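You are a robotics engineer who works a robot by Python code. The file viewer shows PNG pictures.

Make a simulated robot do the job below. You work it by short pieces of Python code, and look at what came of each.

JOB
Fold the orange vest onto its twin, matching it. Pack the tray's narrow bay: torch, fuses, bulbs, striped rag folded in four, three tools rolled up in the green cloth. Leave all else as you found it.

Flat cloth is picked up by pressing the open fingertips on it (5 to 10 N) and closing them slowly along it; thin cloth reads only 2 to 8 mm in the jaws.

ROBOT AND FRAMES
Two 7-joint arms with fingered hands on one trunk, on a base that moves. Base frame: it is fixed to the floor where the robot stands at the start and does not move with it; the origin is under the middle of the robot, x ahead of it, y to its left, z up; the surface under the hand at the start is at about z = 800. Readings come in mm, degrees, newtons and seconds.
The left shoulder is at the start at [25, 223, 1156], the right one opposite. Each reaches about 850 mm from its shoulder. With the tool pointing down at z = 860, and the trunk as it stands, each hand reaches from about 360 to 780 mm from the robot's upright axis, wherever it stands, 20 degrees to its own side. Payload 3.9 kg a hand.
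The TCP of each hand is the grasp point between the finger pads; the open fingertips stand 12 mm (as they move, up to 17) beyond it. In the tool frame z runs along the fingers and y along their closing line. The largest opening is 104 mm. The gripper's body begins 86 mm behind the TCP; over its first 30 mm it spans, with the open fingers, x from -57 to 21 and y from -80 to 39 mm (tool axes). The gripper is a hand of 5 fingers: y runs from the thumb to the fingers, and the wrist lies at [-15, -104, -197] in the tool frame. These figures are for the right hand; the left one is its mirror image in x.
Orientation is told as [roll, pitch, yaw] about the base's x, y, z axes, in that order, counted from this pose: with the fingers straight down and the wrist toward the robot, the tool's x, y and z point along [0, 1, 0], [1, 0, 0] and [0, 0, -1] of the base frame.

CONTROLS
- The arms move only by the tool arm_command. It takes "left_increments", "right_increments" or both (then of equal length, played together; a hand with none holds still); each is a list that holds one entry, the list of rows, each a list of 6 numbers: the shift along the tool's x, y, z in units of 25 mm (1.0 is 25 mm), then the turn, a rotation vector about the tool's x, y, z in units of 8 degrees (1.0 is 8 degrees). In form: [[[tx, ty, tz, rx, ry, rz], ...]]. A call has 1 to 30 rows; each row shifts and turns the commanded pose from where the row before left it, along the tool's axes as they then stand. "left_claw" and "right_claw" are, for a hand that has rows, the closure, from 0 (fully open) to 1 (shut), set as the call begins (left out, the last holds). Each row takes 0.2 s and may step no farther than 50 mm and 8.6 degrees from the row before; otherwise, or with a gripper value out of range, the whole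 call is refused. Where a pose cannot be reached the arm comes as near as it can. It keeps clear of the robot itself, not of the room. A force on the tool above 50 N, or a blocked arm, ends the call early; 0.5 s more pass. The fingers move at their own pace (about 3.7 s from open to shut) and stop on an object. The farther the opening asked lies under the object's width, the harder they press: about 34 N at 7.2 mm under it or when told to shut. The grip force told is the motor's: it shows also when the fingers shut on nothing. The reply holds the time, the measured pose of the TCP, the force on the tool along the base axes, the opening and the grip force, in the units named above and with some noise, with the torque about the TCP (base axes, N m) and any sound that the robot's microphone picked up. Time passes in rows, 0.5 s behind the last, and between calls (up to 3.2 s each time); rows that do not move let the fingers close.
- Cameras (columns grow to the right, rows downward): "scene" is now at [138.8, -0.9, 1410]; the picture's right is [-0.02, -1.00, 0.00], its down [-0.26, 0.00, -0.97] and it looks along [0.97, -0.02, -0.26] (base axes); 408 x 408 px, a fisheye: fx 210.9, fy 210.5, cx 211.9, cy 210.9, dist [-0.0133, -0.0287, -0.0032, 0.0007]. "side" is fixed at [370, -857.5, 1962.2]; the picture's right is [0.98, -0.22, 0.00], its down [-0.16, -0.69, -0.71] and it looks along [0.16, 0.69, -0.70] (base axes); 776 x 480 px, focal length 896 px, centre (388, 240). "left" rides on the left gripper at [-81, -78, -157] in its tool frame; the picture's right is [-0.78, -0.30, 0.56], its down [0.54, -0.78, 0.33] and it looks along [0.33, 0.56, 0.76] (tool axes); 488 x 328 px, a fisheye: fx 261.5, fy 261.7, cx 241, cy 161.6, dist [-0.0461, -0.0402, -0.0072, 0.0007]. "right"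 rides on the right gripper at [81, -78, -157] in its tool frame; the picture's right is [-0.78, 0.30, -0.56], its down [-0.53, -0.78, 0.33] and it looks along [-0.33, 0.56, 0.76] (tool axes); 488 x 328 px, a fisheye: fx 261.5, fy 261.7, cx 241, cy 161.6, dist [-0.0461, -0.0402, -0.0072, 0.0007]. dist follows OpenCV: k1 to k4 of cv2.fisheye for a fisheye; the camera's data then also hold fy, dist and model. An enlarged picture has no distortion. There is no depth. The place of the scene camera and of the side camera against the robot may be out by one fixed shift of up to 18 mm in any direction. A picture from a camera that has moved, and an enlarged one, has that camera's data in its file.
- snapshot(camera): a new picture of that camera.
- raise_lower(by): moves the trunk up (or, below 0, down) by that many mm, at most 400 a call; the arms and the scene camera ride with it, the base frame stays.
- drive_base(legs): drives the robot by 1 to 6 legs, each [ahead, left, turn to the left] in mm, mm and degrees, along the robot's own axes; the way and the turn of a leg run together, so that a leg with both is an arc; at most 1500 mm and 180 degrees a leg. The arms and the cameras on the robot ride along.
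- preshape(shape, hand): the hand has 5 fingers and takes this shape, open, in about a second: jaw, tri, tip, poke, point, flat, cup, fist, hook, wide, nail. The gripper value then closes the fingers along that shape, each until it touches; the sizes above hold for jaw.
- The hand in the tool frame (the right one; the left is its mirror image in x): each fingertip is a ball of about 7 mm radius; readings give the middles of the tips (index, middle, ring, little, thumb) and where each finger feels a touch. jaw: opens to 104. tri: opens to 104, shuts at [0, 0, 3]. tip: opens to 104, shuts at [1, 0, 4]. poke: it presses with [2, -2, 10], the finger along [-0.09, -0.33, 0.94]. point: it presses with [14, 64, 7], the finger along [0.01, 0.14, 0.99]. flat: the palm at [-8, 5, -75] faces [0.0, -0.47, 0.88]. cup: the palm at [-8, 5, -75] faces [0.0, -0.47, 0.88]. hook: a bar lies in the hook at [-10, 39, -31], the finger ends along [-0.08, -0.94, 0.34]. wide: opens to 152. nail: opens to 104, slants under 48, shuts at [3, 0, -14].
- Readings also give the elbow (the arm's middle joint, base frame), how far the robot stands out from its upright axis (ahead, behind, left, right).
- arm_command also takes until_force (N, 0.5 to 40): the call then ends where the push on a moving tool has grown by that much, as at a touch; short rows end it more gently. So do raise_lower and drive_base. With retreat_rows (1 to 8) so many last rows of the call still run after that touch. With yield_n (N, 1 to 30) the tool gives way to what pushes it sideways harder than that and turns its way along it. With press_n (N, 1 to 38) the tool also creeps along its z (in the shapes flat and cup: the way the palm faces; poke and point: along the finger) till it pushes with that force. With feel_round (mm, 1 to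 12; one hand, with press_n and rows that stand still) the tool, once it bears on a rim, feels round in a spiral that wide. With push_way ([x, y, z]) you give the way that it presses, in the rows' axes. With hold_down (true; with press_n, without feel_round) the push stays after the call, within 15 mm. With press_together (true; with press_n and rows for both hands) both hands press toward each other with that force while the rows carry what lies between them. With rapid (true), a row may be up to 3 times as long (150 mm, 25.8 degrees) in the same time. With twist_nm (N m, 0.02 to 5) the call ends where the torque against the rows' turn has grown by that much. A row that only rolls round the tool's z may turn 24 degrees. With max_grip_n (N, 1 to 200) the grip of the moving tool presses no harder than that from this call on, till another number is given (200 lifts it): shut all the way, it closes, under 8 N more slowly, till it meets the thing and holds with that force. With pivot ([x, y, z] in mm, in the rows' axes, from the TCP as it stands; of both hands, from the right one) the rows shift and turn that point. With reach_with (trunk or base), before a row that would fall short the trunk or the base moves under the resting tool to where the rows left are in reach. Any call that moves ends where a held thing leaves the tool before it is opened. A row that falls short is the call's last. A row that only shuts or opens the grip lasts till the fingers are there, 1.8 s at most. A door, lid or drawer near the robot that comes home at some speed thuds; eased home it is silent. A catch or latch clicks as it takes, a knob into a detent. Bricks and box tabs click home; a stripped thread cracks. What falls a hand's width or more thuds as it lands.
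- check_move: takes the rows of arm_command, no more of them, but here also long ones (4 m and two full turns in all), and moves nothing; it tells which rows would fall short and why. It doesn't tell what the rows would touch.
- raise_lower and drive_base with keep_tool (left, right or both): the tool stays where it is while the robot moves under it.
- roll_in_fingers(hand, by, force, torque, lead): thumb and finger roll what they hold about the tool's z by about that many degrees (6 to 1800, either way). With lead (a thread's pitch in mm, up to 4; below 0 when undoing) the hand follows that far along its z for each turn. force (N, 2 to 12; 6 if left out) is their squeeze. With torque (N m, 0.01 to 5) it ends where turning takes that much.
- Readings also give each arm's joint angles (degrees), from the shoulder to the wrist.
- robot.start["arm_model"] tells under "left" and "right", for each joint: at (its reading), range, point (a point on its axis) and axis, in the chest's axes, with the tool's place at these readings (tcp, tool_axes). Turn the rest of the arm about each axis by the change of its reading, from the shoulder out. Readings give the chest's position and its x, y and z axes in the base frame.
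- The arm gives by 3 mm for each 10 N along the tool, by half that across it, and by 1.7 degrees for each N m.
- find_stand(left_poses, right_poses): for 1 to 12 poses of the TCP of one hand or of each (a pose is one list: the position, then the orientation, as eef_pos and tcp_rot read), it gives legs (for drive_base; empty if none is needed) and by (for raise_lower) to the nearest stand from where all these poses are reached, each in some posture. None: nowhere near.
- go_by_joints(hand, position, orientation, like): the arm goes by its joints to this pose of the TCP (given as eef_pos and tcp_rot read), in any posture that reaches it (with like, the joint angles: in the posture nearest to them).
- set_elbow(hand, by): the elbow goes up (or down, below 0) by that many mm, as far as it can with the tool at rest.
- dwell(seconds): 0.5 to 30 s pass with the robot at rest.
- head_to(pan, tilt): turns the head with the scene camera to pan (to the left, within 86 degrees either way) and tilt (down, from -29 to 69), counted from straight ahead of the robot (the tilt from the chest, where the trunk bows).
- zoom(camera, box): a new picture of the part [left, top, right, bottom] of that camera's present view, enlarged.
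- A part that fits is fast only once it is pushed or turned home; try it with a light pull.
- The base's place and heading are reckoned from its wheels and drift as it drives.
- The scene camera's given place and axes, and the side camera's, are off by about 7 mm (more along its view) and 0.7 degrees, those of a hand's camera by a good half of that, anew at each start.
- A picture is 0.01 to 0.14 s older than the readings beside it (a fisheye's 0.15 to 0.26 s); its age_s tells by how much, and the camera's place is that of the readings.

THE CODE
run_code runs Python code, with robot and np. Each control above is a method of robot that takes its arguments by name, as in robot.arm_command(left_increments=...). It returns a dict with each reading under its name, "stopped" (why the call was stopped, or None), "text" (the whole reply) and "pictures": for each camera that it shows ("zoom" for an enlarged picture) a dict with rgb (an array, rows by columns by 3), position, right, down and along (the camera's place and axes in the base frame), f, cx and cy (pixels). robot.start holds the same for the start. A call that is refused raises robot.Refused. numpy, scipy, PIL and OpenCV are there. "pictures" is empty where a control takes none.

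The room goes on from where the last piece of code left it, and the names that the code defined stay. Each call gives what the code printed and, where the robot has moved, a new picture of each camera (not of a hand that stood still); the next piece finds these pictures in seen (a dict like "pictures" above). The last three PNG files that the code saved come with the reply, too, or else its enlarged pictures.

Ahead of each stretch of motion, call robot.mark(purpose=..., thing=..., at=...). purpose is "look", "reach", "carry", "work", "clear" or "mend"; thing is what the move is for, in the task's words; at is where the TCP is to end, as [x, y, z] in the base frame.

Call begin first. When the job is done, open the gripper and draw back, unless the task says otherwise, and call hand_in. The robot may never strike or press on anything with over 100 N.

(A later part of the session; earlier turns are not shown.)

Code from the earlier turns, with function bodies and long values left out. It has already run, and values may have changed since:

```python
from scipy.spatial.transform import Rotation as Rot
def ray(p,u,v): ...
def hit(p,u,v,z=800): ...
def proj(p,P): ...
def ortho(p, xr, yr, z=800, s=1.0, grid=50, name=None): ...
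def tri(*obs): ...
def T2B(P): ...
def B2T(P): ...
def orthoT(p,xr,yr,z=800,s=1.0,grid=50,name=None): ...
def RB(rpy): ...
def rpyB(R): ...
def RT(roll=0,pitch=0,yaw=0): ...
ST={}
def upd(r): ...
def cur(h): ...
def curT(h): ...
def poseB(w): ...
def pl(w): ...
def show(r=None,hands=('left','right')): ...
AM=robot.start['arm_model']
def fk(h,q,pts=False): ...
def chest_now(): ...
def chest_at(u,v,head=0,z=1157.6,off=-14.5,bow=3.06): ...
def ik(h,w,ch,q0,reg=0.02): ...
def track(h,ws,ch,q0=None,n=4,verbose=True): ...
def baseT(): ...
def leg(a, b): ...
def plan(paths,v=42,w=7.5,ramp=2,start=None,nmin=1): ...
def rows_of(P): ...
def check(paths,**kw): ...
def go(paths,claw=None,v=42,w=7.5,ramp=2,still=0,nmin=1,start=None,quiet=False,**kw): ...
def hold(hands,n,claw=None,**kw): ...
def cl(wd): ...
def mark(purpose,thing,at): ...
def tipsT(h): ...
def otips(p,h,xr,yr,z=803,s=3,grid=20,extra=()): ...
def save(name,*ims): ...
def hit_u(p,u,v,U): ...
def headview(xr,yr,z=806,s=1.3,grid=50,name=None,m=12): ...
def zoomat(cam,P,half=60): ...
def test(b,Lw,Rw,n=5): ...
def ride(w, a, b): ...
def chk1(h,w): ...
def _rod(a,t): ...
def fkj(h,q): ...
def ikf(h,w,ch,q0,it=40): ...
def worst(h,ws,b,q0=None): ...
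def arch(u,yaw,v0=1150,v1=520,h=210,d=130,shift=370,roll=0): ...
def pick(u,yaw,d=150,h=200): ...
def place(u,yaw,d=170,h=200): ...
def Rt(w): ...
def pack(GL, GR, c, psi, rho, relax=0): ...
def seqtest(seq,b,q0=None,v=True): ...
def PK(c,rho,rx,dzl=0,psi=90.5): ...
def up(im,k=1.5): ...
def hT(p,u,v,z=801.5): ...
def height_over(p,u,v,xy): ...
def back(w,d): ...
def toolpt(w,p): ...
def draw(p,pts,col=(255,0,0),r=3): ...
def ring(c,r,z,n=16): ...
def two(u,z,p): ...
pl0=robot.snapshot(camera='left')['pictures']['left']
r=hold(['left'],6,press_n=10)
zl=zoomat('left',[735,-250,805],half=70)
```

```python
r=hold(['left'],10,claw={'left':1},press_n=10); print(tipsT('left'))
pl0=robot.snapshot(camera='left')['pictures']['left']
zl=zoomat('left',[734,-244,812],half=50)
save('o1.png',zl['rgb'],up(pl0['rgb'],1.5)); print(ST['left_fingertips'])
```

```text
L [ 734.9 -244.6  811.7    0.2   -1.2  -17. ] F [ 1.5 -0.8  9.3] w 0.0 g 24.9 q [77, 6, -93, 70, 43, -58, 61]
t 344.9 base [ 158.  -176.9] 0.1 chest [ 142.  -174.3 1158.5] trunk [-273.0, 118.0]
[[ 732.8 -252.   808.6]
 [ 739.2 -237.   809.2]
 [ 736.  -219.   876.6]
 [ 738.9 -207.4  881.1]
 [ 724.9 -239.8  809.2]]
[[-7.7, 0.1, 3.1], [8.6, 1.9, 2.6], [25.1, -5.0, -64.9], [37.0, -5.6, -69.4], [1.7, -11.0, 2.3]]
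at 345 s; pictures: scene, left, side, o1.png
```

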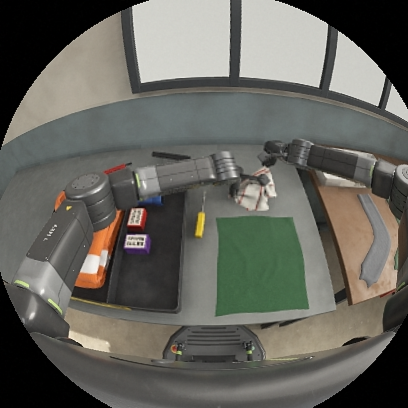

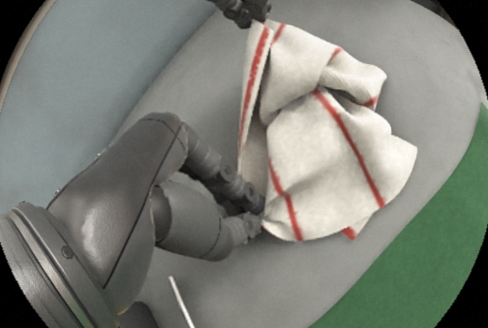

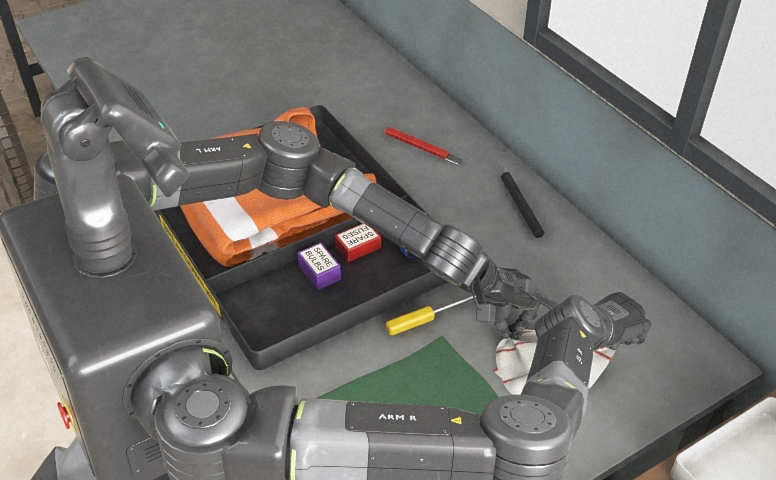

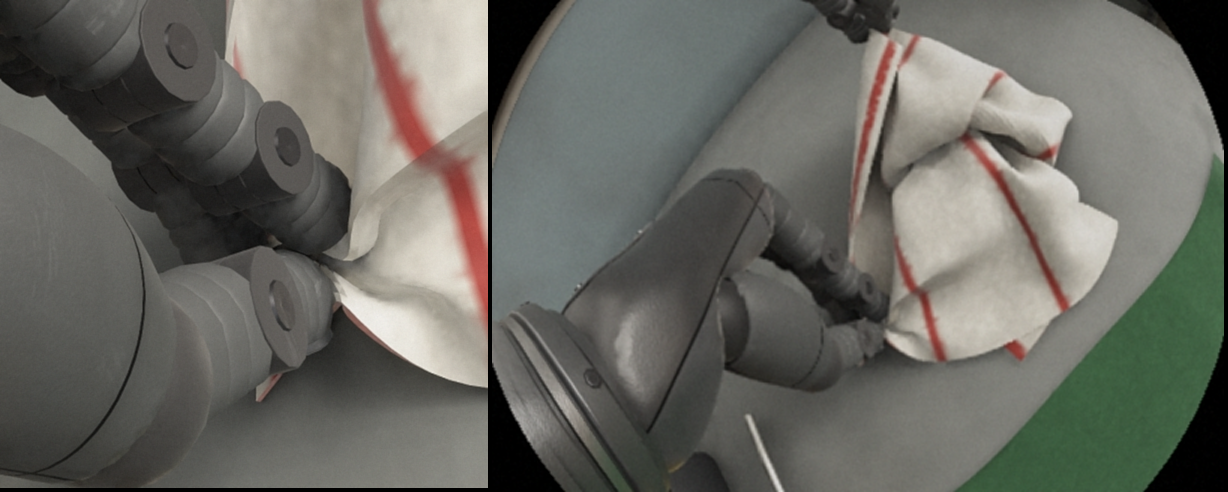

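```python
def ori(yaw,fwd):
    # hand at this yaw, then leaned so that the fingers point 'fwd' degrees toward +u
    R=Rot.from_euler('y',-fwd,degrees=True)*Rot.from_euler('z',yaw,degrees=True)
    return list(R.as_euler('xyz',degrees=True))
print(ori(0,20),ori(-70,20))
ch=chest_now()
for yl in(-55,-70):
  for f in (20,35):
    print('--',yl,f)
    track('left',[[735,-240,880]+ori(-30,5),[700,-235,1100]+ori(yl,f),[690,-235,1035]+ori(yl,f),[830,-235,915]+ori(yl,15),[715,-235,815]+ori(yl-10,0)],ch)
for f in (20,35):
    track('right',[[790,-385,920]+ori(10,15),[700,-403,1087]+ori(10,f),[690,-403,1022]+ori(10,f),[830,-403,905]+ori(5,15),[725,-403,815]+ori(5,0)],ch)
```

```text
[np.float64(0.0), np.float64(-19.99999999999999), np.float64(0.0)] [np.float64(18.88172123090687), np.float64(-6.717713464180422), np.float64(-71.11827876909314)]
-- -55 20
l [ 735.  -240.   880.     2.5   -4.3  -30.1] err 0 0 [ 83  12 -92  78  50 -55  48] elbow [ 500.   95. 1101.] wrist [ 635. -175. 1069.]
l [ 700.  -235.  1100.    16.6  -11.3  -56.7] err 0 0 [103  20 -82  93  68 -59  20] elbow [ 490.  141. 1213.] wrist [ 588. -141. 1269.]
l [ 690.  -235.  1035.    16.6  -11.3  -56.7] err 0 0 [ 97  21 -86  98  59 -56  26] elbow [ 492.  149. 1179.] wrist [ 578. -141. 1204.]
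l [ 830.  -235.   915.    12.4   -8.5  -55.9] err 0 0 [ 84   5 -84  50  77 -41 -13] elbow [ 505.   58. 1108.] wrist [ 733. -141. 1093.]
l [ 715. -235.  815.    0.    0.  -65.] err 0 0 [ 75  11 -87  64  84 -46 -16] elbow [ 490.   94. 1059.] wrist [ 684. -134. 1012.]
-- -55 35
l [ 735.  -240.   880.     2.5   -4.3  -30.1] err 0 0 [ 83  12 -92  78  50 -55  48] elbow [ 500.   95. 1101.] wrist [ 635. -175. 1069.]
l [ 700.  -235.  1100.    29.8  -19.2  -60.2] err 0 0 [103  23 -88 104  47 -56  32] elbow [ 486.  155. 1212.] wrist [ 548. -141. 1234.]
l [ 690.  -235.  1035.    29.8  -19.2  -60.2] err 0 0 [ 95  23 -91 108  35 -56  38] elbow [ 489.  158. 1171.] wrist [ 538. -141. 1169.]
l [ 830.  -235.   915.    12.4   -8.5  -55.9] err 0 0 [ 85   5 -86  50  79 -40 -13] elbow [ 505.   58. 1112.] wrist [ 733. -141. 1093.]
l [ 715. -235.  815.    0.    0.  -65.] err 0 0 [ 76  11 -89  64  86 -45 -16] elbow [ 492.   94. 1064.] wrist [ 684. -134. 1012.]
-- -70 20
l [ 735.  -240.   880.     2.5   -4.3  -30.1] err 0 0 [ 83  12 -92  78  50 -55  48] elbow [ 500.   95. 1101.] wrist [ 635. -175. 1069.]
l [ 700.  -235.  1100.    18.9   -6.7  -71.1] err 0 0 [101  19 -80  88  81 -59  -4] elbow [ 492.  137. 1206.] wrist [ 612. -132. 1278.]
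l [ 690.  -235.  1035.    18.9   -6.7  -71.1] err 0 0 [ 95  21 -83  93  73 -54   1] elbow [ 492.  148. 1173.] wrist [ 602. -132. 1213.]
l [ 830.  -235.   915.    14.1   -5.1  -70.6] err 0 0 [ 83   1 -77  39  90 -48 -44] elbow [ 504.   34. 1105.] wrist [ 758. -132. 1100.]
l [ 715. -235.  815.    0.    0.  -80.] err 0 0 [ 73   8 -80  55  94 -55 -43] elbow [ 489.   73. 1050.] wrist [ 712. -130. 1012.]
-- -70 35
l [ 735.  -240.   880.     2.5   -4.3  -30.1] err 0 0 [ 83  12 -92  78  50 -55  48] elbow [ 500.   95. 1101.] wrist [ 635. -175. 1069.]
l [ 700.  -235.  1100.    33.3  -11.3  -73.4] err 0 0 [104  23 -88 100  62 -50   9] elbow [ 483.  157. 1220.] wrist [ 569. -132. 1249.]
l [ 690.  -235.  1035.    33.3  -11.3  -73.4] err 0 0 [ 97  24 -90 104  50 -48  16] elbow [ 487.  163. 1181.] wrist [ 559. -132. 1184.]
l [ 830.  -235.   915.    14.1   -5.1  -70.6] err 0 0 [ 84   1 -80  39  93 -48 -44] elbow [ 505.   35. 1109.] wrist [ 758. -132. 1100.]
l [ 715. -235.  815.    0.    0.  -80.] err 0 0 [ 74   8 -83  55  97 -54 -43] elbow [ 491.   74. 1055.] wrist [ 712. -130. 1012.]
r [ 790.  -385.   920.    -2.7  -14.8   10.3] err 0 0 [  99   44 -112   92   43  -40   66] elbow [ 429. -614. 1174.] wrist [ 642. -418. 1084.]
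r [ 700.  -403.  1087.    -3.6  -19.7   10.6] err 0 0 [ 119   60 -107  116   56  -56   59] elbow [ 348. -671. 1232.] wrist [ 538. -436. 1238.]
r [ 690.  -403.  1022.    -3.6  -19.7   10.6] err 0 0 [ 112   61 -109  120   43  -53   67] elbow [ 348. -677. 1205.] wrist [ 528. -436. 1173.]
r [ 830.  -403.   905.    -1.3  -14.9    5.2] err 0 0 [  96   40 -111   81   45  -37   66] elbow [ 445. -594. 1163.] wrist [ 680. -427. 1069.]
r [ 725. -403.  815.    0.    0.    5.] err 0 0 [  92   45 -116   92   50  -42   67] elbow [ 426. -616. 1145.] wrist [ 622. -427. 1012.]
r [ 790.  -385.   920.    -2.7  -14.8   10.3] err 0 0 [  99   44 -112   92   43  -40   66] elbow [ 429. -614. 1174.] wrist [ 642. -418. 1084.]
r [ 700.  -403.  1087.    -6.9  -34.4   12.1] err 0 0 [ 111   65 -104  125   29  -54   73] elbow [ 334. -686. 1200.] wrist [ 505. -436. 1191.]
r [ 690.  -403.  1022.    -6.9  -34.4   12.1] err 0 0 [ 101   66 -106  127   14  -54   82] elbow [ 334. -689. 1173.] wrist [ 495. -436. 1126.]
r [ 830.  -403.   905.    -1.3  -14.9    5.2] err 0 0 [  96   40 -111   81   45  -36   66] elbow [ 445. -594. 1163.] wrist [ 680. -427. 1069.]
r [ 725. -403.  815.    0.    0.    5.] err 0 0 [  93   45 -116   92   50  -42   67] elbow [ 427. -616. 1146.] wrist [ 622. -427. 1012.]
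at 345 s; pictures: none, as the robot has not moved
```

```python
paths={'left':[[735,-240,880]+ori(-30,5),[725,-236,1000]+ori(-55,15),[700,-235,1090]+ori(-65,20)],
       'right':[[790,-385,915]+ori(10,15),[740,-400,1000]+ori(10,18),[700,-403,1080]+ori(10,20)]}
check(paths,v=32)
mark('mend','striped rag',[700,-320,1085])
r=go(paths,v=32)
r=upd(robot.dwell(seconds=0.5))
zh=zoomat('scene',[700,-320,970],half=75)
sd=zoomat('side',[700,-320,970],half=110)
save('o1.png',up(zh['rgb'],1.5),sd['rgb'])
print(ST['left_fingertips'],ST['right_fingertips'])
```

```text
11 rows; every row is in reach
left fingertips at the last pose, as now bent (base frame): [[733.0, -4.0, 1079.0], [745.0, 5.0, 1084.0], [729.0, 15.0, 1153.0], [736.0, 23.0, 1160.0], [732.0, 11.0, 1080.0]]
right fingertips at the last pose, as now bent (base frame): [[791.0, -150.0, 1077.0], [793.0, -172.0, 1078.0], [779.0, -192.0, 1142.0], [783.0, -203.0, 1147.0], [789.0, -163.0, 1077.0]]
L [ 699.3 -233.3 1084.2   17.9   -8.3  -66. ] F [ 0.1 -2.  -0.5] w 0.0 g 25.4 q [102, 20, -84, 91, 77, -55, 6]
R [ 700.1 -403.9 1079.9   -3.3  -19.5   10.6] F [0.1 1.1 0.2] w 0.0 g 24.5 q [119, 60, -108, 116, 56, -55, 60]
t 348.2 base [ 158.  -176.9] 0.1 chest [ 141.8 -174.4 1159.5] trunk [-273.0, 118.0]
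[[-7.9, -3.9, 1.5], [8.5, 2.6, 3.7], [25.1, -5.0, -64.9], [37.0, -5.6, -69.4], [1.6, -5.1, 0.7]] [[11.1, 2.2, 4.5], [-9.7, -4.6, 1.3], [-25.5, -5.1, -66.0], [-37.3, -5.3, -71.5], [-0.1, -5.1, 2.4]]
at 350 s; pictures: scene, right, left, side, o1.png
```

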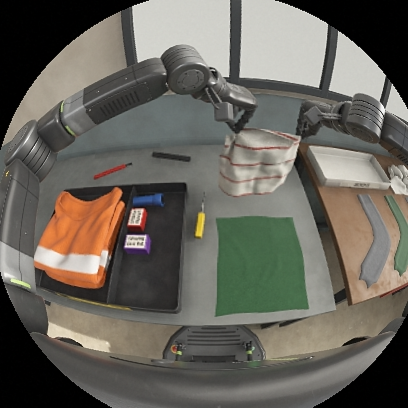

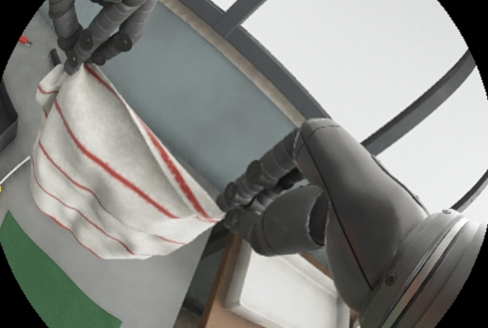

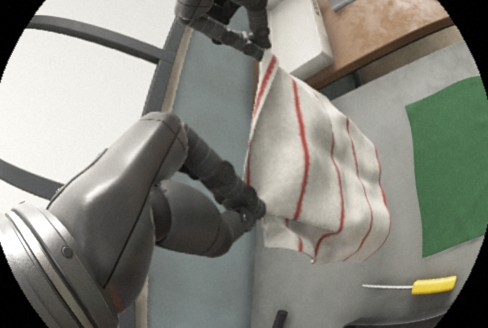

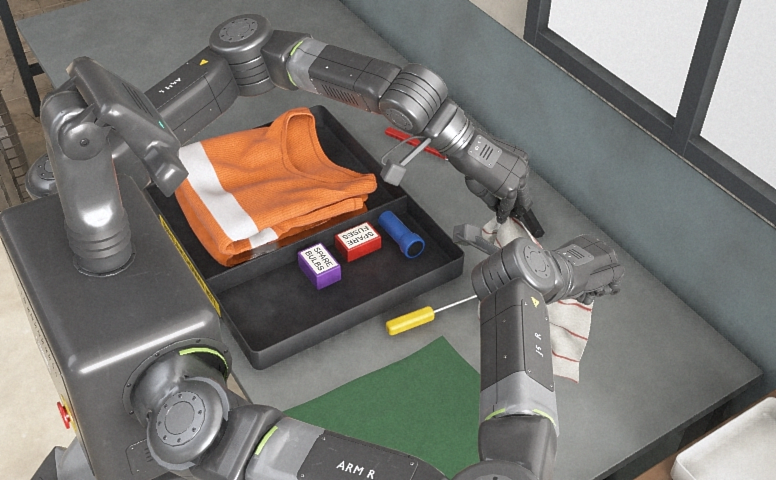

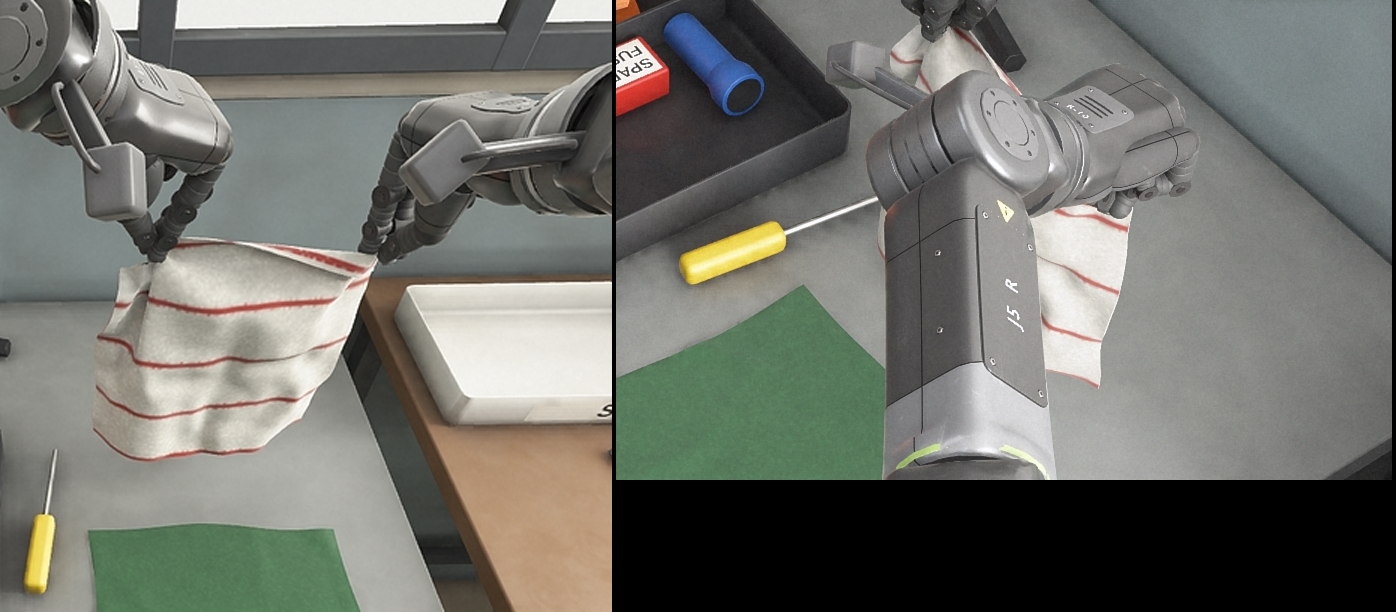

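```python
prof=[(672,1062,20),(700,1030,20),(765,975,17),(832,912,15)]
paths={'left':[[u_,-259,z_+5]+ori(-65,f_) for u_,z_,f_ in prof],'right':[[u_,-428,z_]+ori(10,f_) for u_,z_,f_ in prof]}
check(paths,v=20)
mark('mend','striped rag',[832,-340,912])
r=go(paths,v=18)
im,zv=headview((620,900),(-490,-160),z=803,s=2.3,grid=20)
pl0=robot.snapshot(camera='left')['pictures']['left']; pr=robot.snapshot(camera='right')['pictures']['right']
save('o1.png',im,up(zv['rgb'],1.3))
save('o2.png',up(pl0['rgb'],1.5),up(pr['rgb'],1.5))
```

```text
16 rows; every row is in reach
left fingertips at the last pose, as now bent (base frame): [[864.0, 16.0, 914.0], [881.0, 22.0, 916.0], [870.0, 34.0, 987.0], [876.0, 42.0, 993.0], [870.0, 24.0, 917.0]]
right fingertips at the last pose, as now bent (base frame): [[924.0, -131.0, 909.0], [927.0, -153.0, 911.0], [917.0, -171.0, 977.0], [922.0, -182.0, 982.0], [922.0, -144.0, 910.0]]
L [ 833.5 -259.   917.6   14.    -6.4  -66. ] F [ 0.2 -0.4  0.2] w 0.0 g 2.9 q [84, -2, -82, 38, 89, -44, -35]
R [ 833.2 -428.6  913.    -2.7  -15.2   10.6] F [-0.3 -0.3  0.4] w 0.0 g 24.4 q [98, 43, -113, 79, 53, -30, 54]
t 355.4 base [ 158.  -176.9] 0.1 chest [ 143.1 -174.7 1159.4] trunk [-273.0, 118.0]
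at 355 s; pictures: scene, right, left, side, o1.png, o2.png
```

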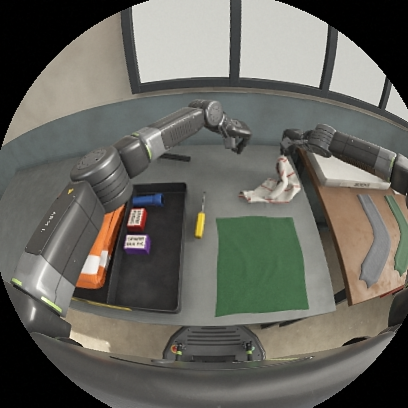

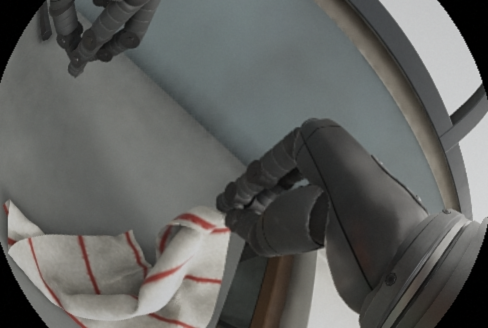

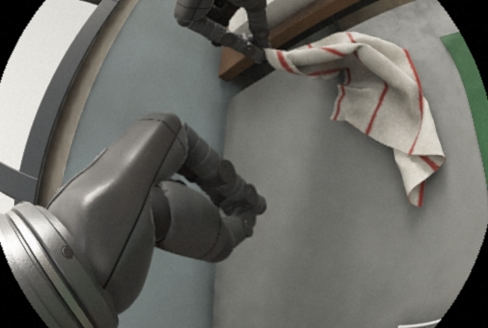

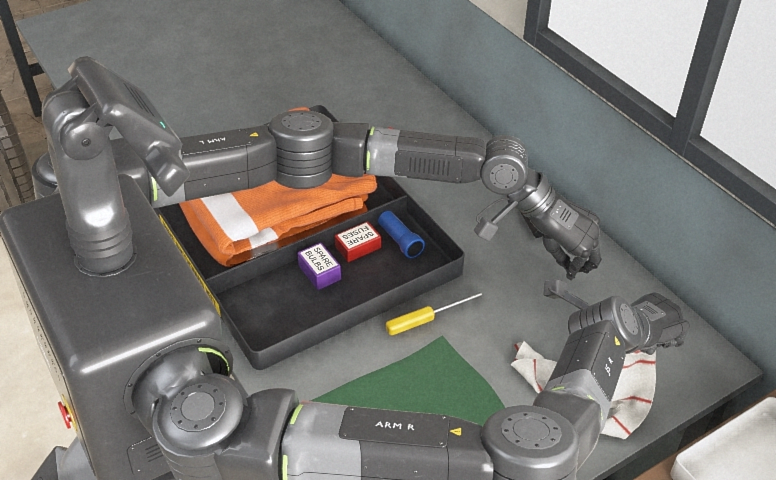

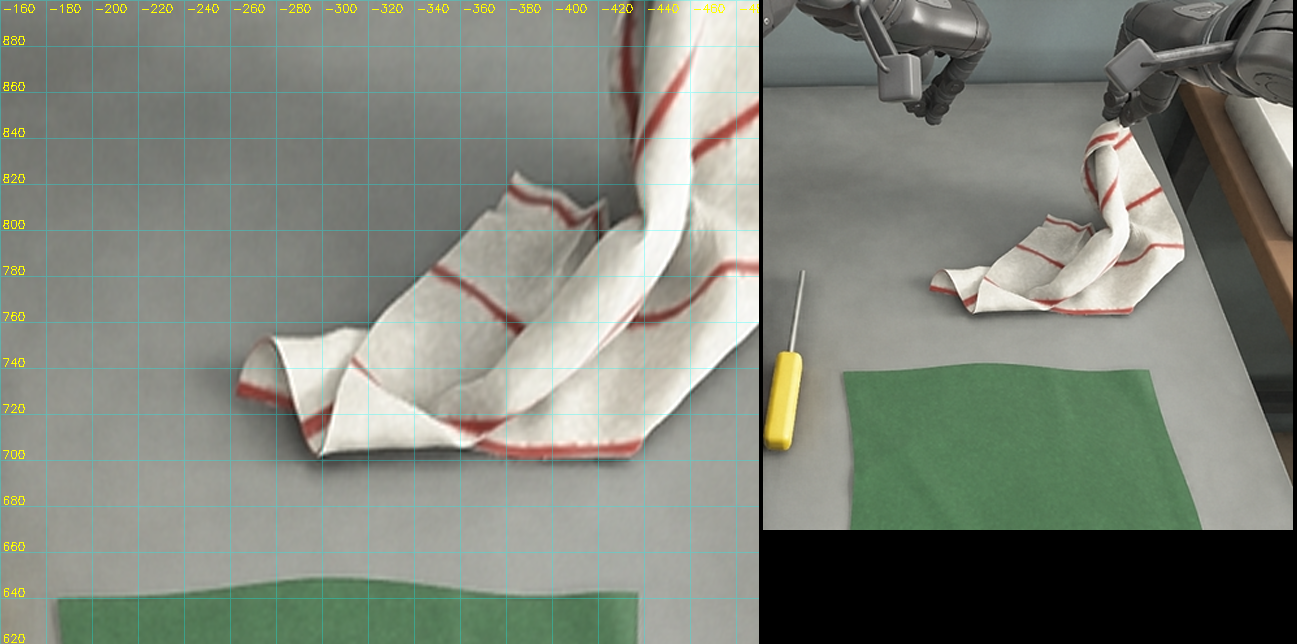

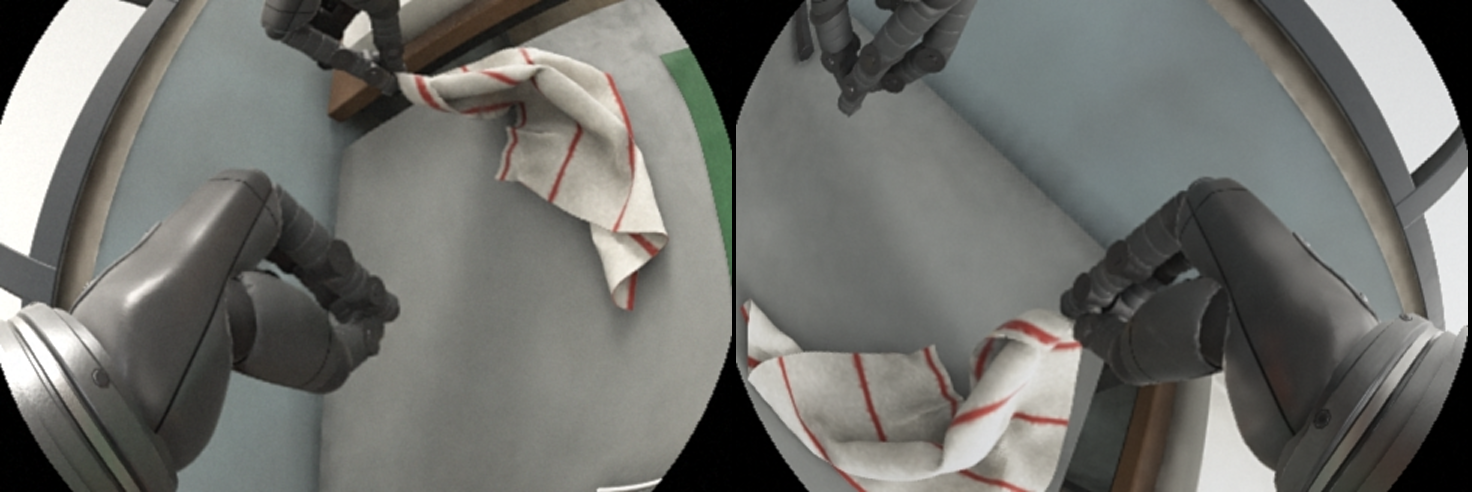

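```python
ch=chest_now()
LW=[[790,-185,950,-10,-5,-45],[730,-130,975,-50,0,-15],[700,-140,965,-80,0,0]]
RW=[[775,-395,1050,-3,-25,15],[710,-345,1180,0,-35,20]]
track('left',LW+[[700,-270,945,-85,0,0],[700,-230,1040,-45,-10,-5],[700,-210,1080,-10,-20,-10]],ch)
track('right',RW,ch)
print(AM['left'] if False else [ (j['range']) for j in robot.start['arm_model']['left']['joints']] if 'joints' in robot.start['arm_model']['left'] else robot.start['arm_model']['left'].keys())
```

```text
l [ 790. -185.  950.  -10.   -5.  -45.] err 0 0 [ 86  16 -80  58  94 -51  -5] elbow [ 499.  120. 1122.] wrist [ 739.  -65. 1132.]
l [ 730. -130.  975.  -50.    0.  -15.] err 0 0 [ 75  40 -75  84 102 -37  33] elbow [ 435.  242. 1083.] wrist [ 671.   52. 1090.]
l [ 700. -140.  965.  -80.    0.    0.] err 0 0 [ 53  44 -65  97 109  -8  37] elbow [ 375.  264. 1006.] wrist [596.  57. 984.]
l [ 700. -270.  945.  -85.    0.    0.] err 0 0 [ 64  28 -87  88 118  12  35] elbow [ 444.  182. 1015.] wrist [596. -72. 947.]
l [ 700. -230. 1040.  -45.  -10.   -5.] err 0 0 [ 131   14 -144  103  161   18   25] elbow [ 445.  113. 1343.] wrist [ 589.  -69. 1148.]
l [ 700. -210. 1080.  -10.  -20.  -10.] err 33 20 [ 138   12 -144   93  161    0    4] elbow [ 422.  104. 1374.] wrist [ 624.  -68. 1228.]
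r [ 775. -395. 1050.   -3.  -25.   15.] err 0 0 [ 109   54 -106  103   47  -40   59] elbow [ 384. -653. 1209.] wrist [ 604. -446. 1185.]
r [ 710. -345. 1180.    0.  -35.   20.] err 0 0 [120  59 -99 116  53 -44  59] elbow [ 350. -669. 1240.] wrist [ 528. -427. 1282.]
dict_keys(['at', 'range', 'point', 'axis', 'slides', 'tcp', 'tool_axes'])
at 355 s; pictures: none, as the robot has not moved
```

```python
mark('mend','striped rag',[710,-345,1180])
r=upd(robot.preshape(shape='jaw',hand='left'))
paths={'left':[[790,-185,960,-10,-5,-45],[730,-135,995,-50,0,-15]],'right':[[775,-395,1050,-3,-25,15],[710,-345,1185,0,-35,20]]}
check(paths,v=32)
r=go(paths,claw={'left':cl(45)},v=32)
r=upd(robot.dwell(seconds=1.0))
zh=zoomat('scene',[710,-345,1020],half=75)
sd=zoomat('side',[710,-345,1020],half=130)
zl=zoomat('left',[710,-345,1000],half=110)
save('o1.png',up(zh['rgb'],1.5),sd['rgb']); save('o2.png',up(zl['rgb'],1.5))
```

```text
14 rows; every row is in reach
left fingertips at the last pose, as now bent (base frame): [[790.0, 98.0, 1000.0], [791.0, 110.0, 984.0], [784.0, 124.0, 972.0], [781.0, 145.0, 973.0], [675.0, 99.0, 995.0]]
right fingertips at the last pose, as now bent (base frame): [[779.0, -89.0, 1183.0], [787.0, -110.0, 1182.0], [766.0, -145.0, 1237.0], [771.0, -156.0, 1241.0], [781.0, -102.0, 1181.0]]
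L [ 729.  -134.6  995.3  -50.     0.3  -15.1] F [ 0.4 -0.3 -0.1] w 45.1 g 0.1 q [78, 39, -75, 85, 101, -39, 36]
R [ 711.4 -342.7 1185.1   -0.3  -34.6   20. ] F [ 0.2 -0.4 -0.2] w 0.0 g 24.5 q [124, 58, -102, 115, 55, -44, 59]
t 360.2 base [ 158.  -176.9] 0.1 chest [ 142.3 -173.4 1157.7] trunk [-273.0, 118.0]
at 363 s; pictures: scene, right, left, side, o1.png, o2.png
```

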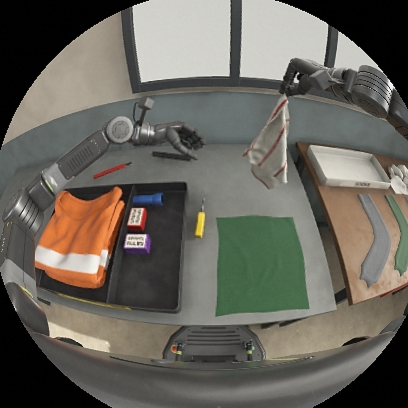

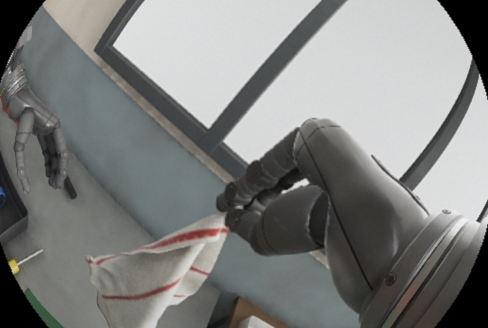

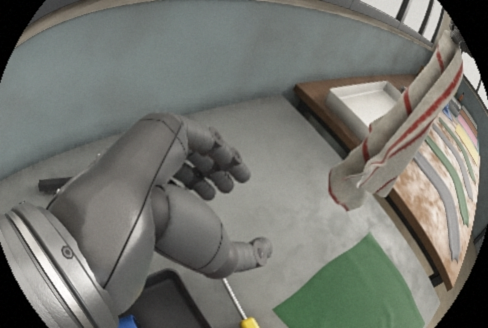

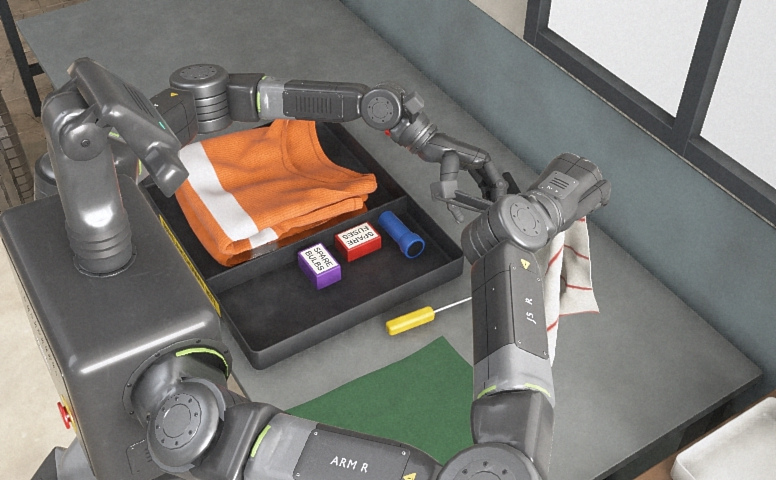

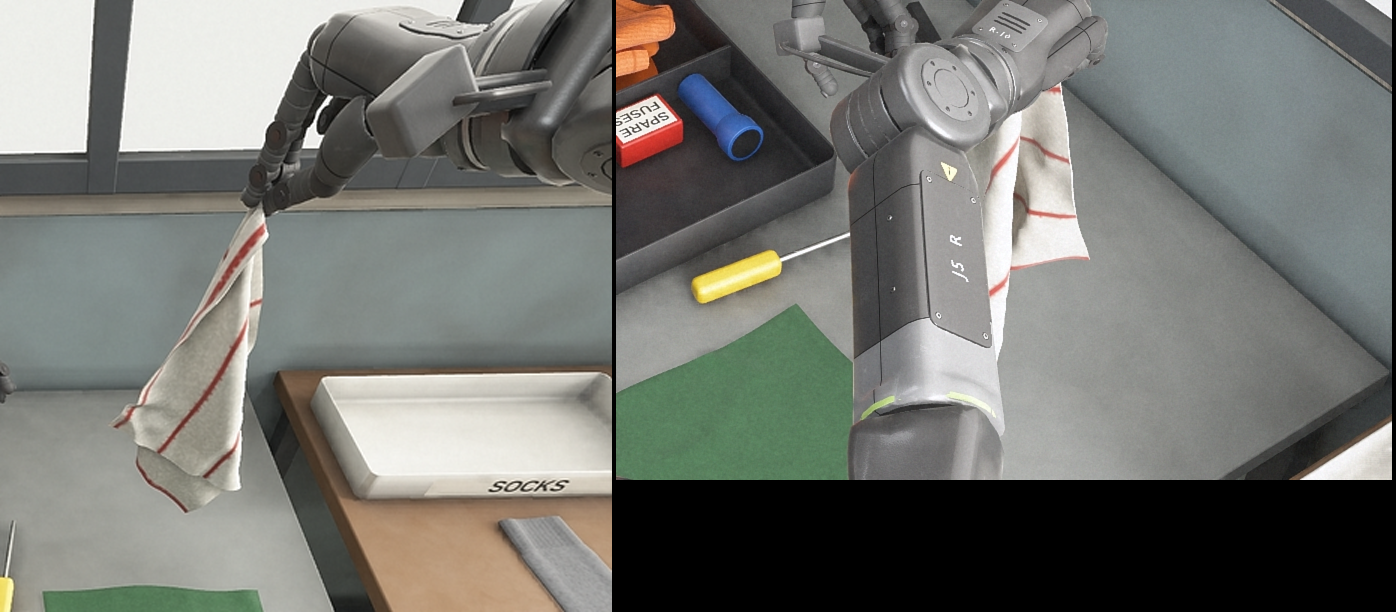

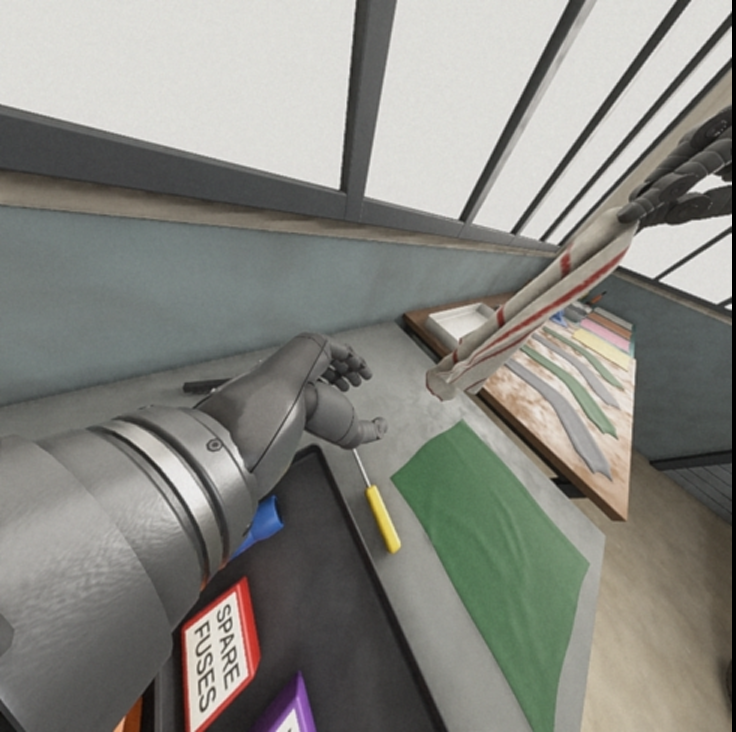

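```python
ph=robot.snapshot(camera='scene')['pictures']['scene']; pr=robot.snapshot(camera='right')['pictures']['right']
X,e=tri((ph,243,154),(pr,85,257)); B=B2T(X); print(B,e)
zh=zoomat('scene',B+[0,-25,0],half=25); zr=zoomat('right',B+[0,-15,0],half=35); zl=zoomat('left',B+[0,-15,0],half=45)
save('o1.png',zh['rgb'],zr['rgb'],zl['rgb']); print(zh['rgb'].shape,zr['rgb'].shape,zl['rgb'].shape)
```

```text
[ 711.4 -254.6  995.1] [0.9 0.9]
(408, 408, 3) (488, 488, 3) (488, 488, 3)
at 364 s; pictures: o1.png
```

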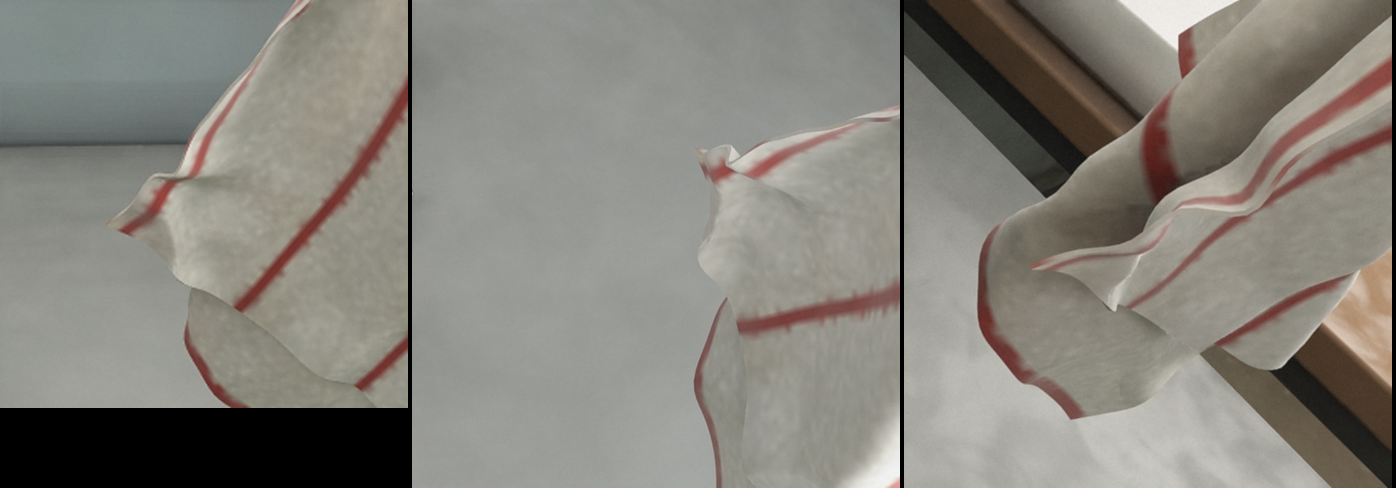

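```python
def T3(*o):
    X,e=tri(*o); return np.round(B2T(X),1),e
print('tip',T3((zh,106,226),(zr,695-412,150),(zl,1031-904,267)))
print('kink on B-D edge',T3((zh,178,277),(zr,702-412,268),(zl,1115-904,309)))
print('stripe 2 end',T3((zh,238,309),(zr,738-412,328),(zl,1123-904,306)))
print('bump on A-B edge',T3((zh,155,175),(zr,722-412,146),(zl,1160-904,203)))
print('A-B edge higher',T3((zh,185,165),(zl,1215-904,183)))
```

```text
tip (array([ 718. , -250. ,  987.7]), array([1.5, 1.5, 0.9]))
kink on B-D edge (array([ 702.2, -278.1,  975.1]), array([3.2, 3. , 1.2]))
stripe 2 end (array([ 703.9, -301.2,  959.5]), array([0.9, 0.9, 1. ]))
bump on A-B edge (array([ 708.2, -261.8, 1016.3]), array([0.7, 1.5, 0.8]))
A-B edge higher (array([ 705.4, -270.9, 1023.4]), array([0.1, 0.1]))
at 364 s; pictures: none, as the robot has not moved
```

```python
W=[[712,-215,1018,-60,0,-3],[709,-270,998,-62,0,0]]
check({'left':W},v=25)
mark('mend','striped rag',W[-1])
r=go({'left':W},claw={'left':cl(36)},v=25)
B=np.array([709,-270,995])
zh=zoomat('scene',B,half=25); zr=zoomat('right',B,half=45); zl=zoomat('left',B,half=60)
save('o1.png',zh['rgb'],zr['rgb'],zl['rgb']); print(tipsT('left'))
```

```text
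8 rows; every row is in reach
left fingertips at the last pose, as now bent (base frame): [[789.0, -27.0, 1002.0], [787.0, -20.0, 987.0], [784.0, -9.0, 974.0], [780.0, 8.0, 967.0], [730.0, -43.0, 997.0]]
L [ 709.7 -269.8  999.3  -62.2    0.     0.2] F [ 0.2 -0.8 -0.1] w 35.2 g 0.0 q [72, 26, -75, 96, 42, -32, 104]
t 366.8 base [ 158.  -176.9] 0.1 chest [ 142.  -174.1 1158.3] trunk [-273.0, 118.0]
[[ 734.9 -276.3 1003. ]
 [ 734.6 -268.2  987.8]
 [ 735.9 -257.7  974. ]
 [ 737.5 -239.8  968.3]
 [ 683.3 -272.3  998. ]]
at 367 s; pictures: scene, left, side, o1.png
```

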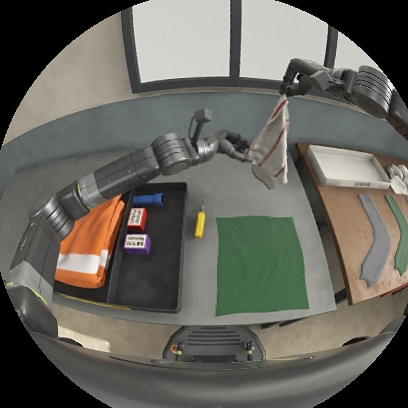

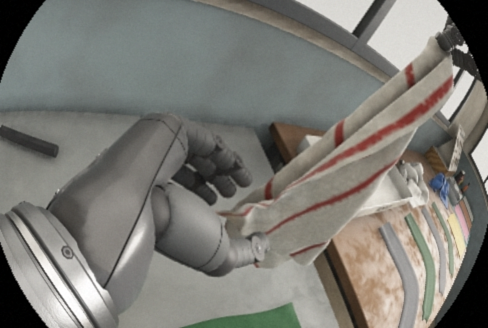

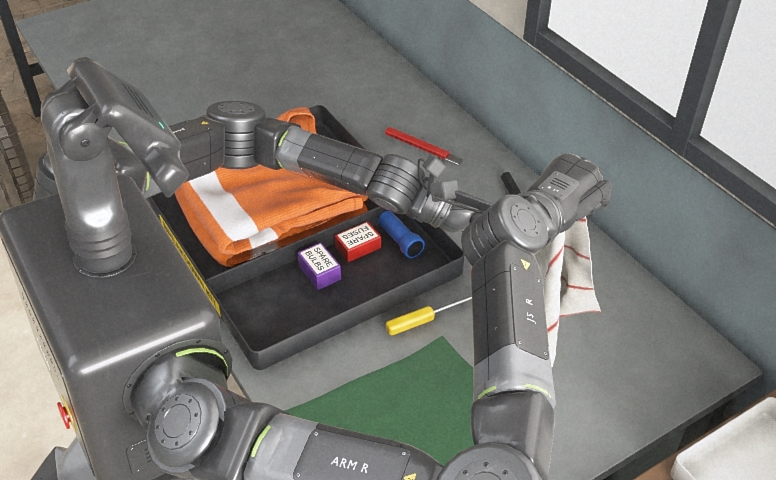

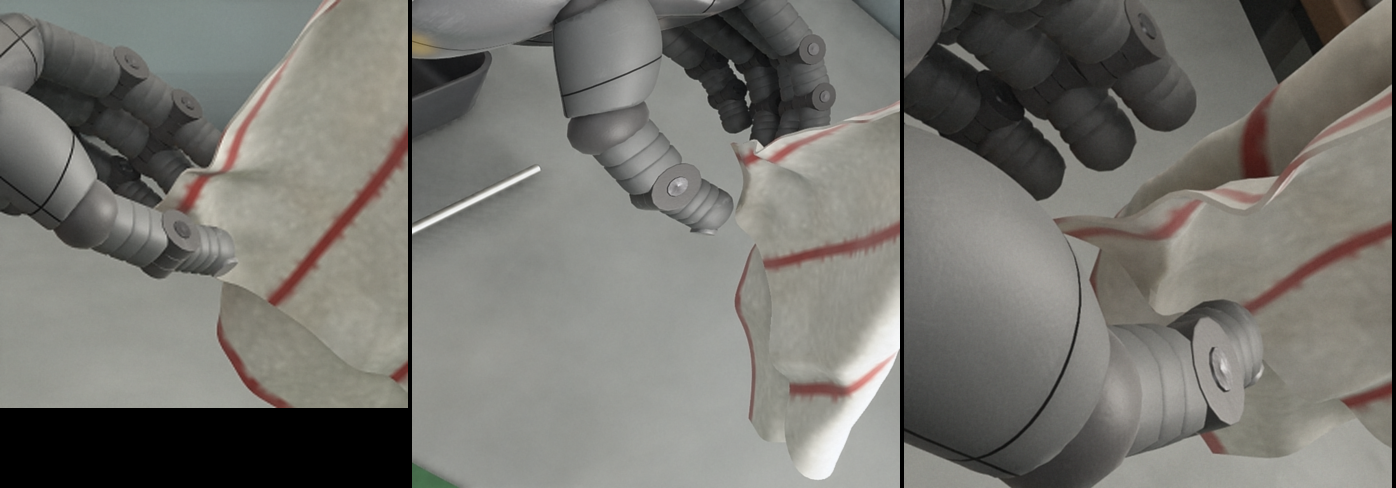

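```python
r=hold(['left'],7,claw={'left':1},max_grip_n=200)
zh=zoomat('scene',B,half=25); zr=zoomat('right',B,half=45); zl=zoomat('left',B,half=60)
save('o1.png',zh['rgb'],zr['rgb'],zl['rgb']); print(ST['left_fingertips'])
```

```text
L [ 709.8 -269.9  998.9  -62.2    0.     0.2] F [-0.1 -0.6 -0.1] w 0.0 g 34.2 q [72, 26, -75, 96, 42, -32, 104]
t 370.0 base [ 158.  -176.9] 0.1 chest [ 142.1 -174.1 1158.3] trunk [-273.0, 118.0]
[[-6.8, 2.8, 4.4], [11.7, 0.0, 4.5], [28.4, -0.8, 1.3], [41.7, 0.2, -12.7], [0.2, -4.7, 2.0]]
at 370 s; pictures: scene, left, side, o1.png
```

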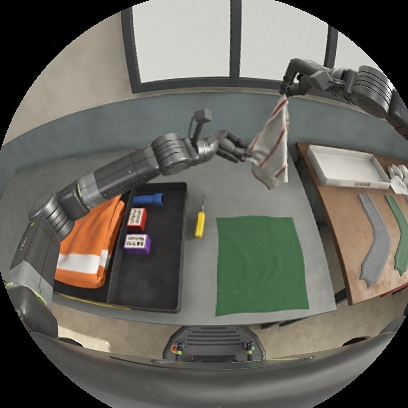

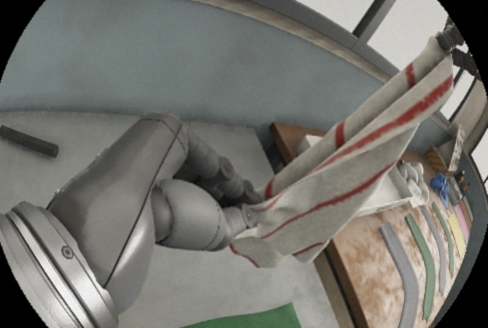

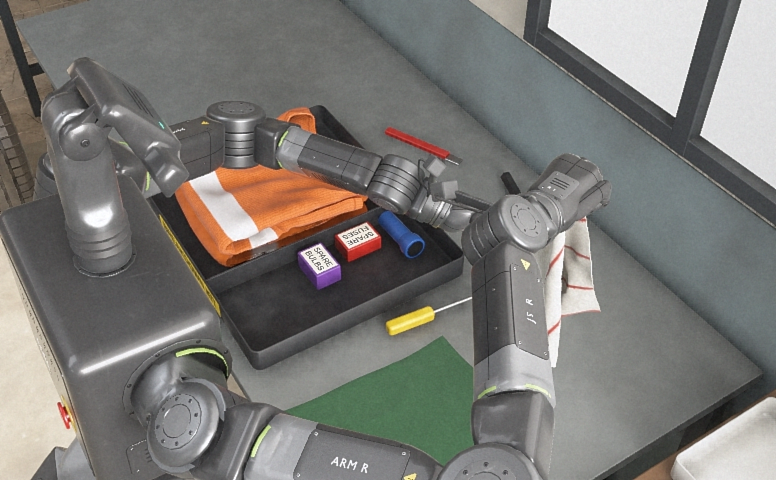

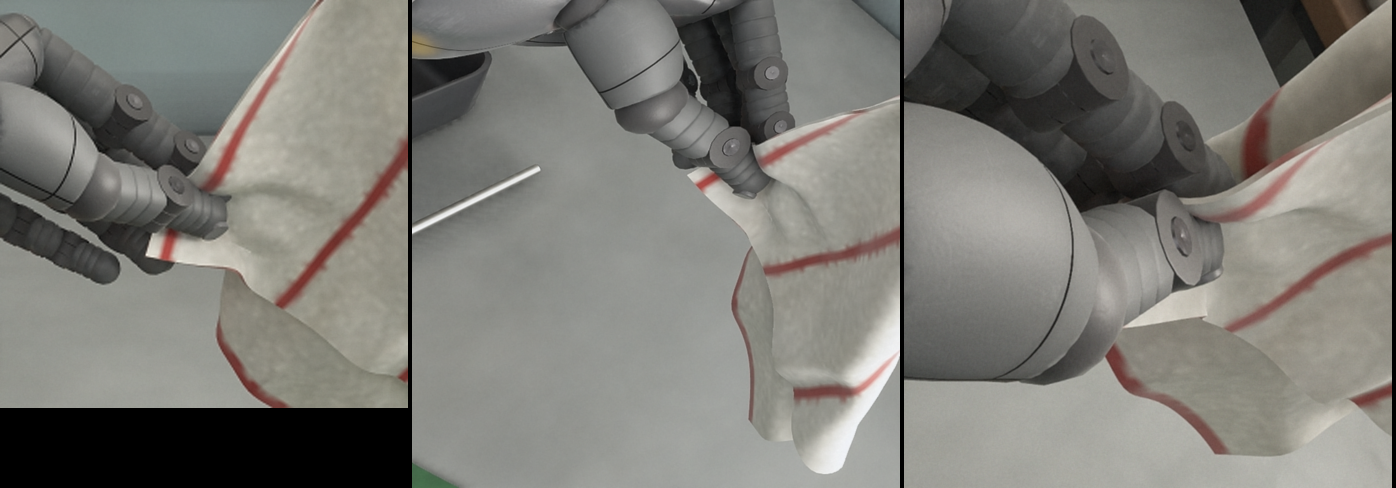

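```python
c0=(curT('left')[:3]+curT('right')[:3])/2; c1=np.array([680,-324,1072.]); a0=68.6
paths={'left':[],'right':[]}
for s_ in (1/3,2/3,1):
    a=np.radians(a0+(-3-a0)*s_); c=c0+(c1-c0)*s_; d=np.array([0,np.cos(a),-np.sin(a)])*(100+s_*0.5)
    paths['left'].append(list(c+d)+[-62+47*s_,-20*s_,-8*s_]); paths['right'].append(list(c-d)+[0,-35+15*s_,20-12*s_])
print(np.round(paths['left']),np.round(paths['right']))
check(paths,v=22,w=5)
mark('mend','striped rag',c1)
r=go(paths,v=22,w=5,still=3)
zh=zoomat('scene',[685,-324,960],half=75)
sd=zoomat('side',[685,-324,960],half=110)
save('o1.png',up(zh['rgb'],1.5),sd['rgb'])
print(ST['left_fingertips'],ST['right_fingertips'])
```

```text
[[ 700. -241. 1015.  -46.   -7.   -3.]
 [ 690. -224. 1043.  -31.  -13.   -5.]
 [ 680. -224. 1077.  -15.  -20.   -8.]] [[ 700. -384. 1156.    0.  -30.   16.]
 [ 690. -412. 1114.    0.  -25.   12.]
 [ 680. -424. 1067.    0.  -20.    8.]]
13 rows; every row is in reach
left fingertips at the last pose, as now bent (base frame): [[720.0, -3.0, 1076.0], [716.0, 14.0, 1070.0], [713.0, 30.0, 1069.0], [708.0, 47.0, 1078.0], [712.0, 2.0, 1072.0]]
right fingertips at the last pose, as now bent (base frame): [[778.0, -176.0, 1064.0], [780.0, -197.0, 1064.0], [766.0, -221.0, 1127.0], [770.0, -233.0, 1132.0], [776.0, -188.0, 1063.0]]
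L [ 680.1 -223.3 1076.9  -15.   -20.2   -8. ] F [ 0.6 -1.  -0.4] w 0.0 g 34.0 q [99, 24, -86, 109, 42, -70, 88]
R [ 679.4 -424.4 1066.2    0.   -19.8    8.2] F [0.1 0.3 0.2] w 0.0 g 24.8 q [118, 67, -108, 121, 54, -53, 61]
t 373.3 base [ 158.  -176.9] 0.1 chest [ 141.5 -174.4 1159.7] trunk [-273.0, 118.0]
[[-6.8, 2.8, 4.4], [11.1, -0.6, 3.8], [27.8, -0.9, -0.8], [41.7, 0.2, -12.7], [0.2, -4.7, 2.0]] [[11.5, 2.5, 3.5], [-9.7, -4.6, 1.3], [-25.5, -5.1, -66.0], [-37.3, -5.3, -71.5], [-0.1, -5.1, 2.4]]
at 374 s; pictures: scene, right, left, side, o1.png
```

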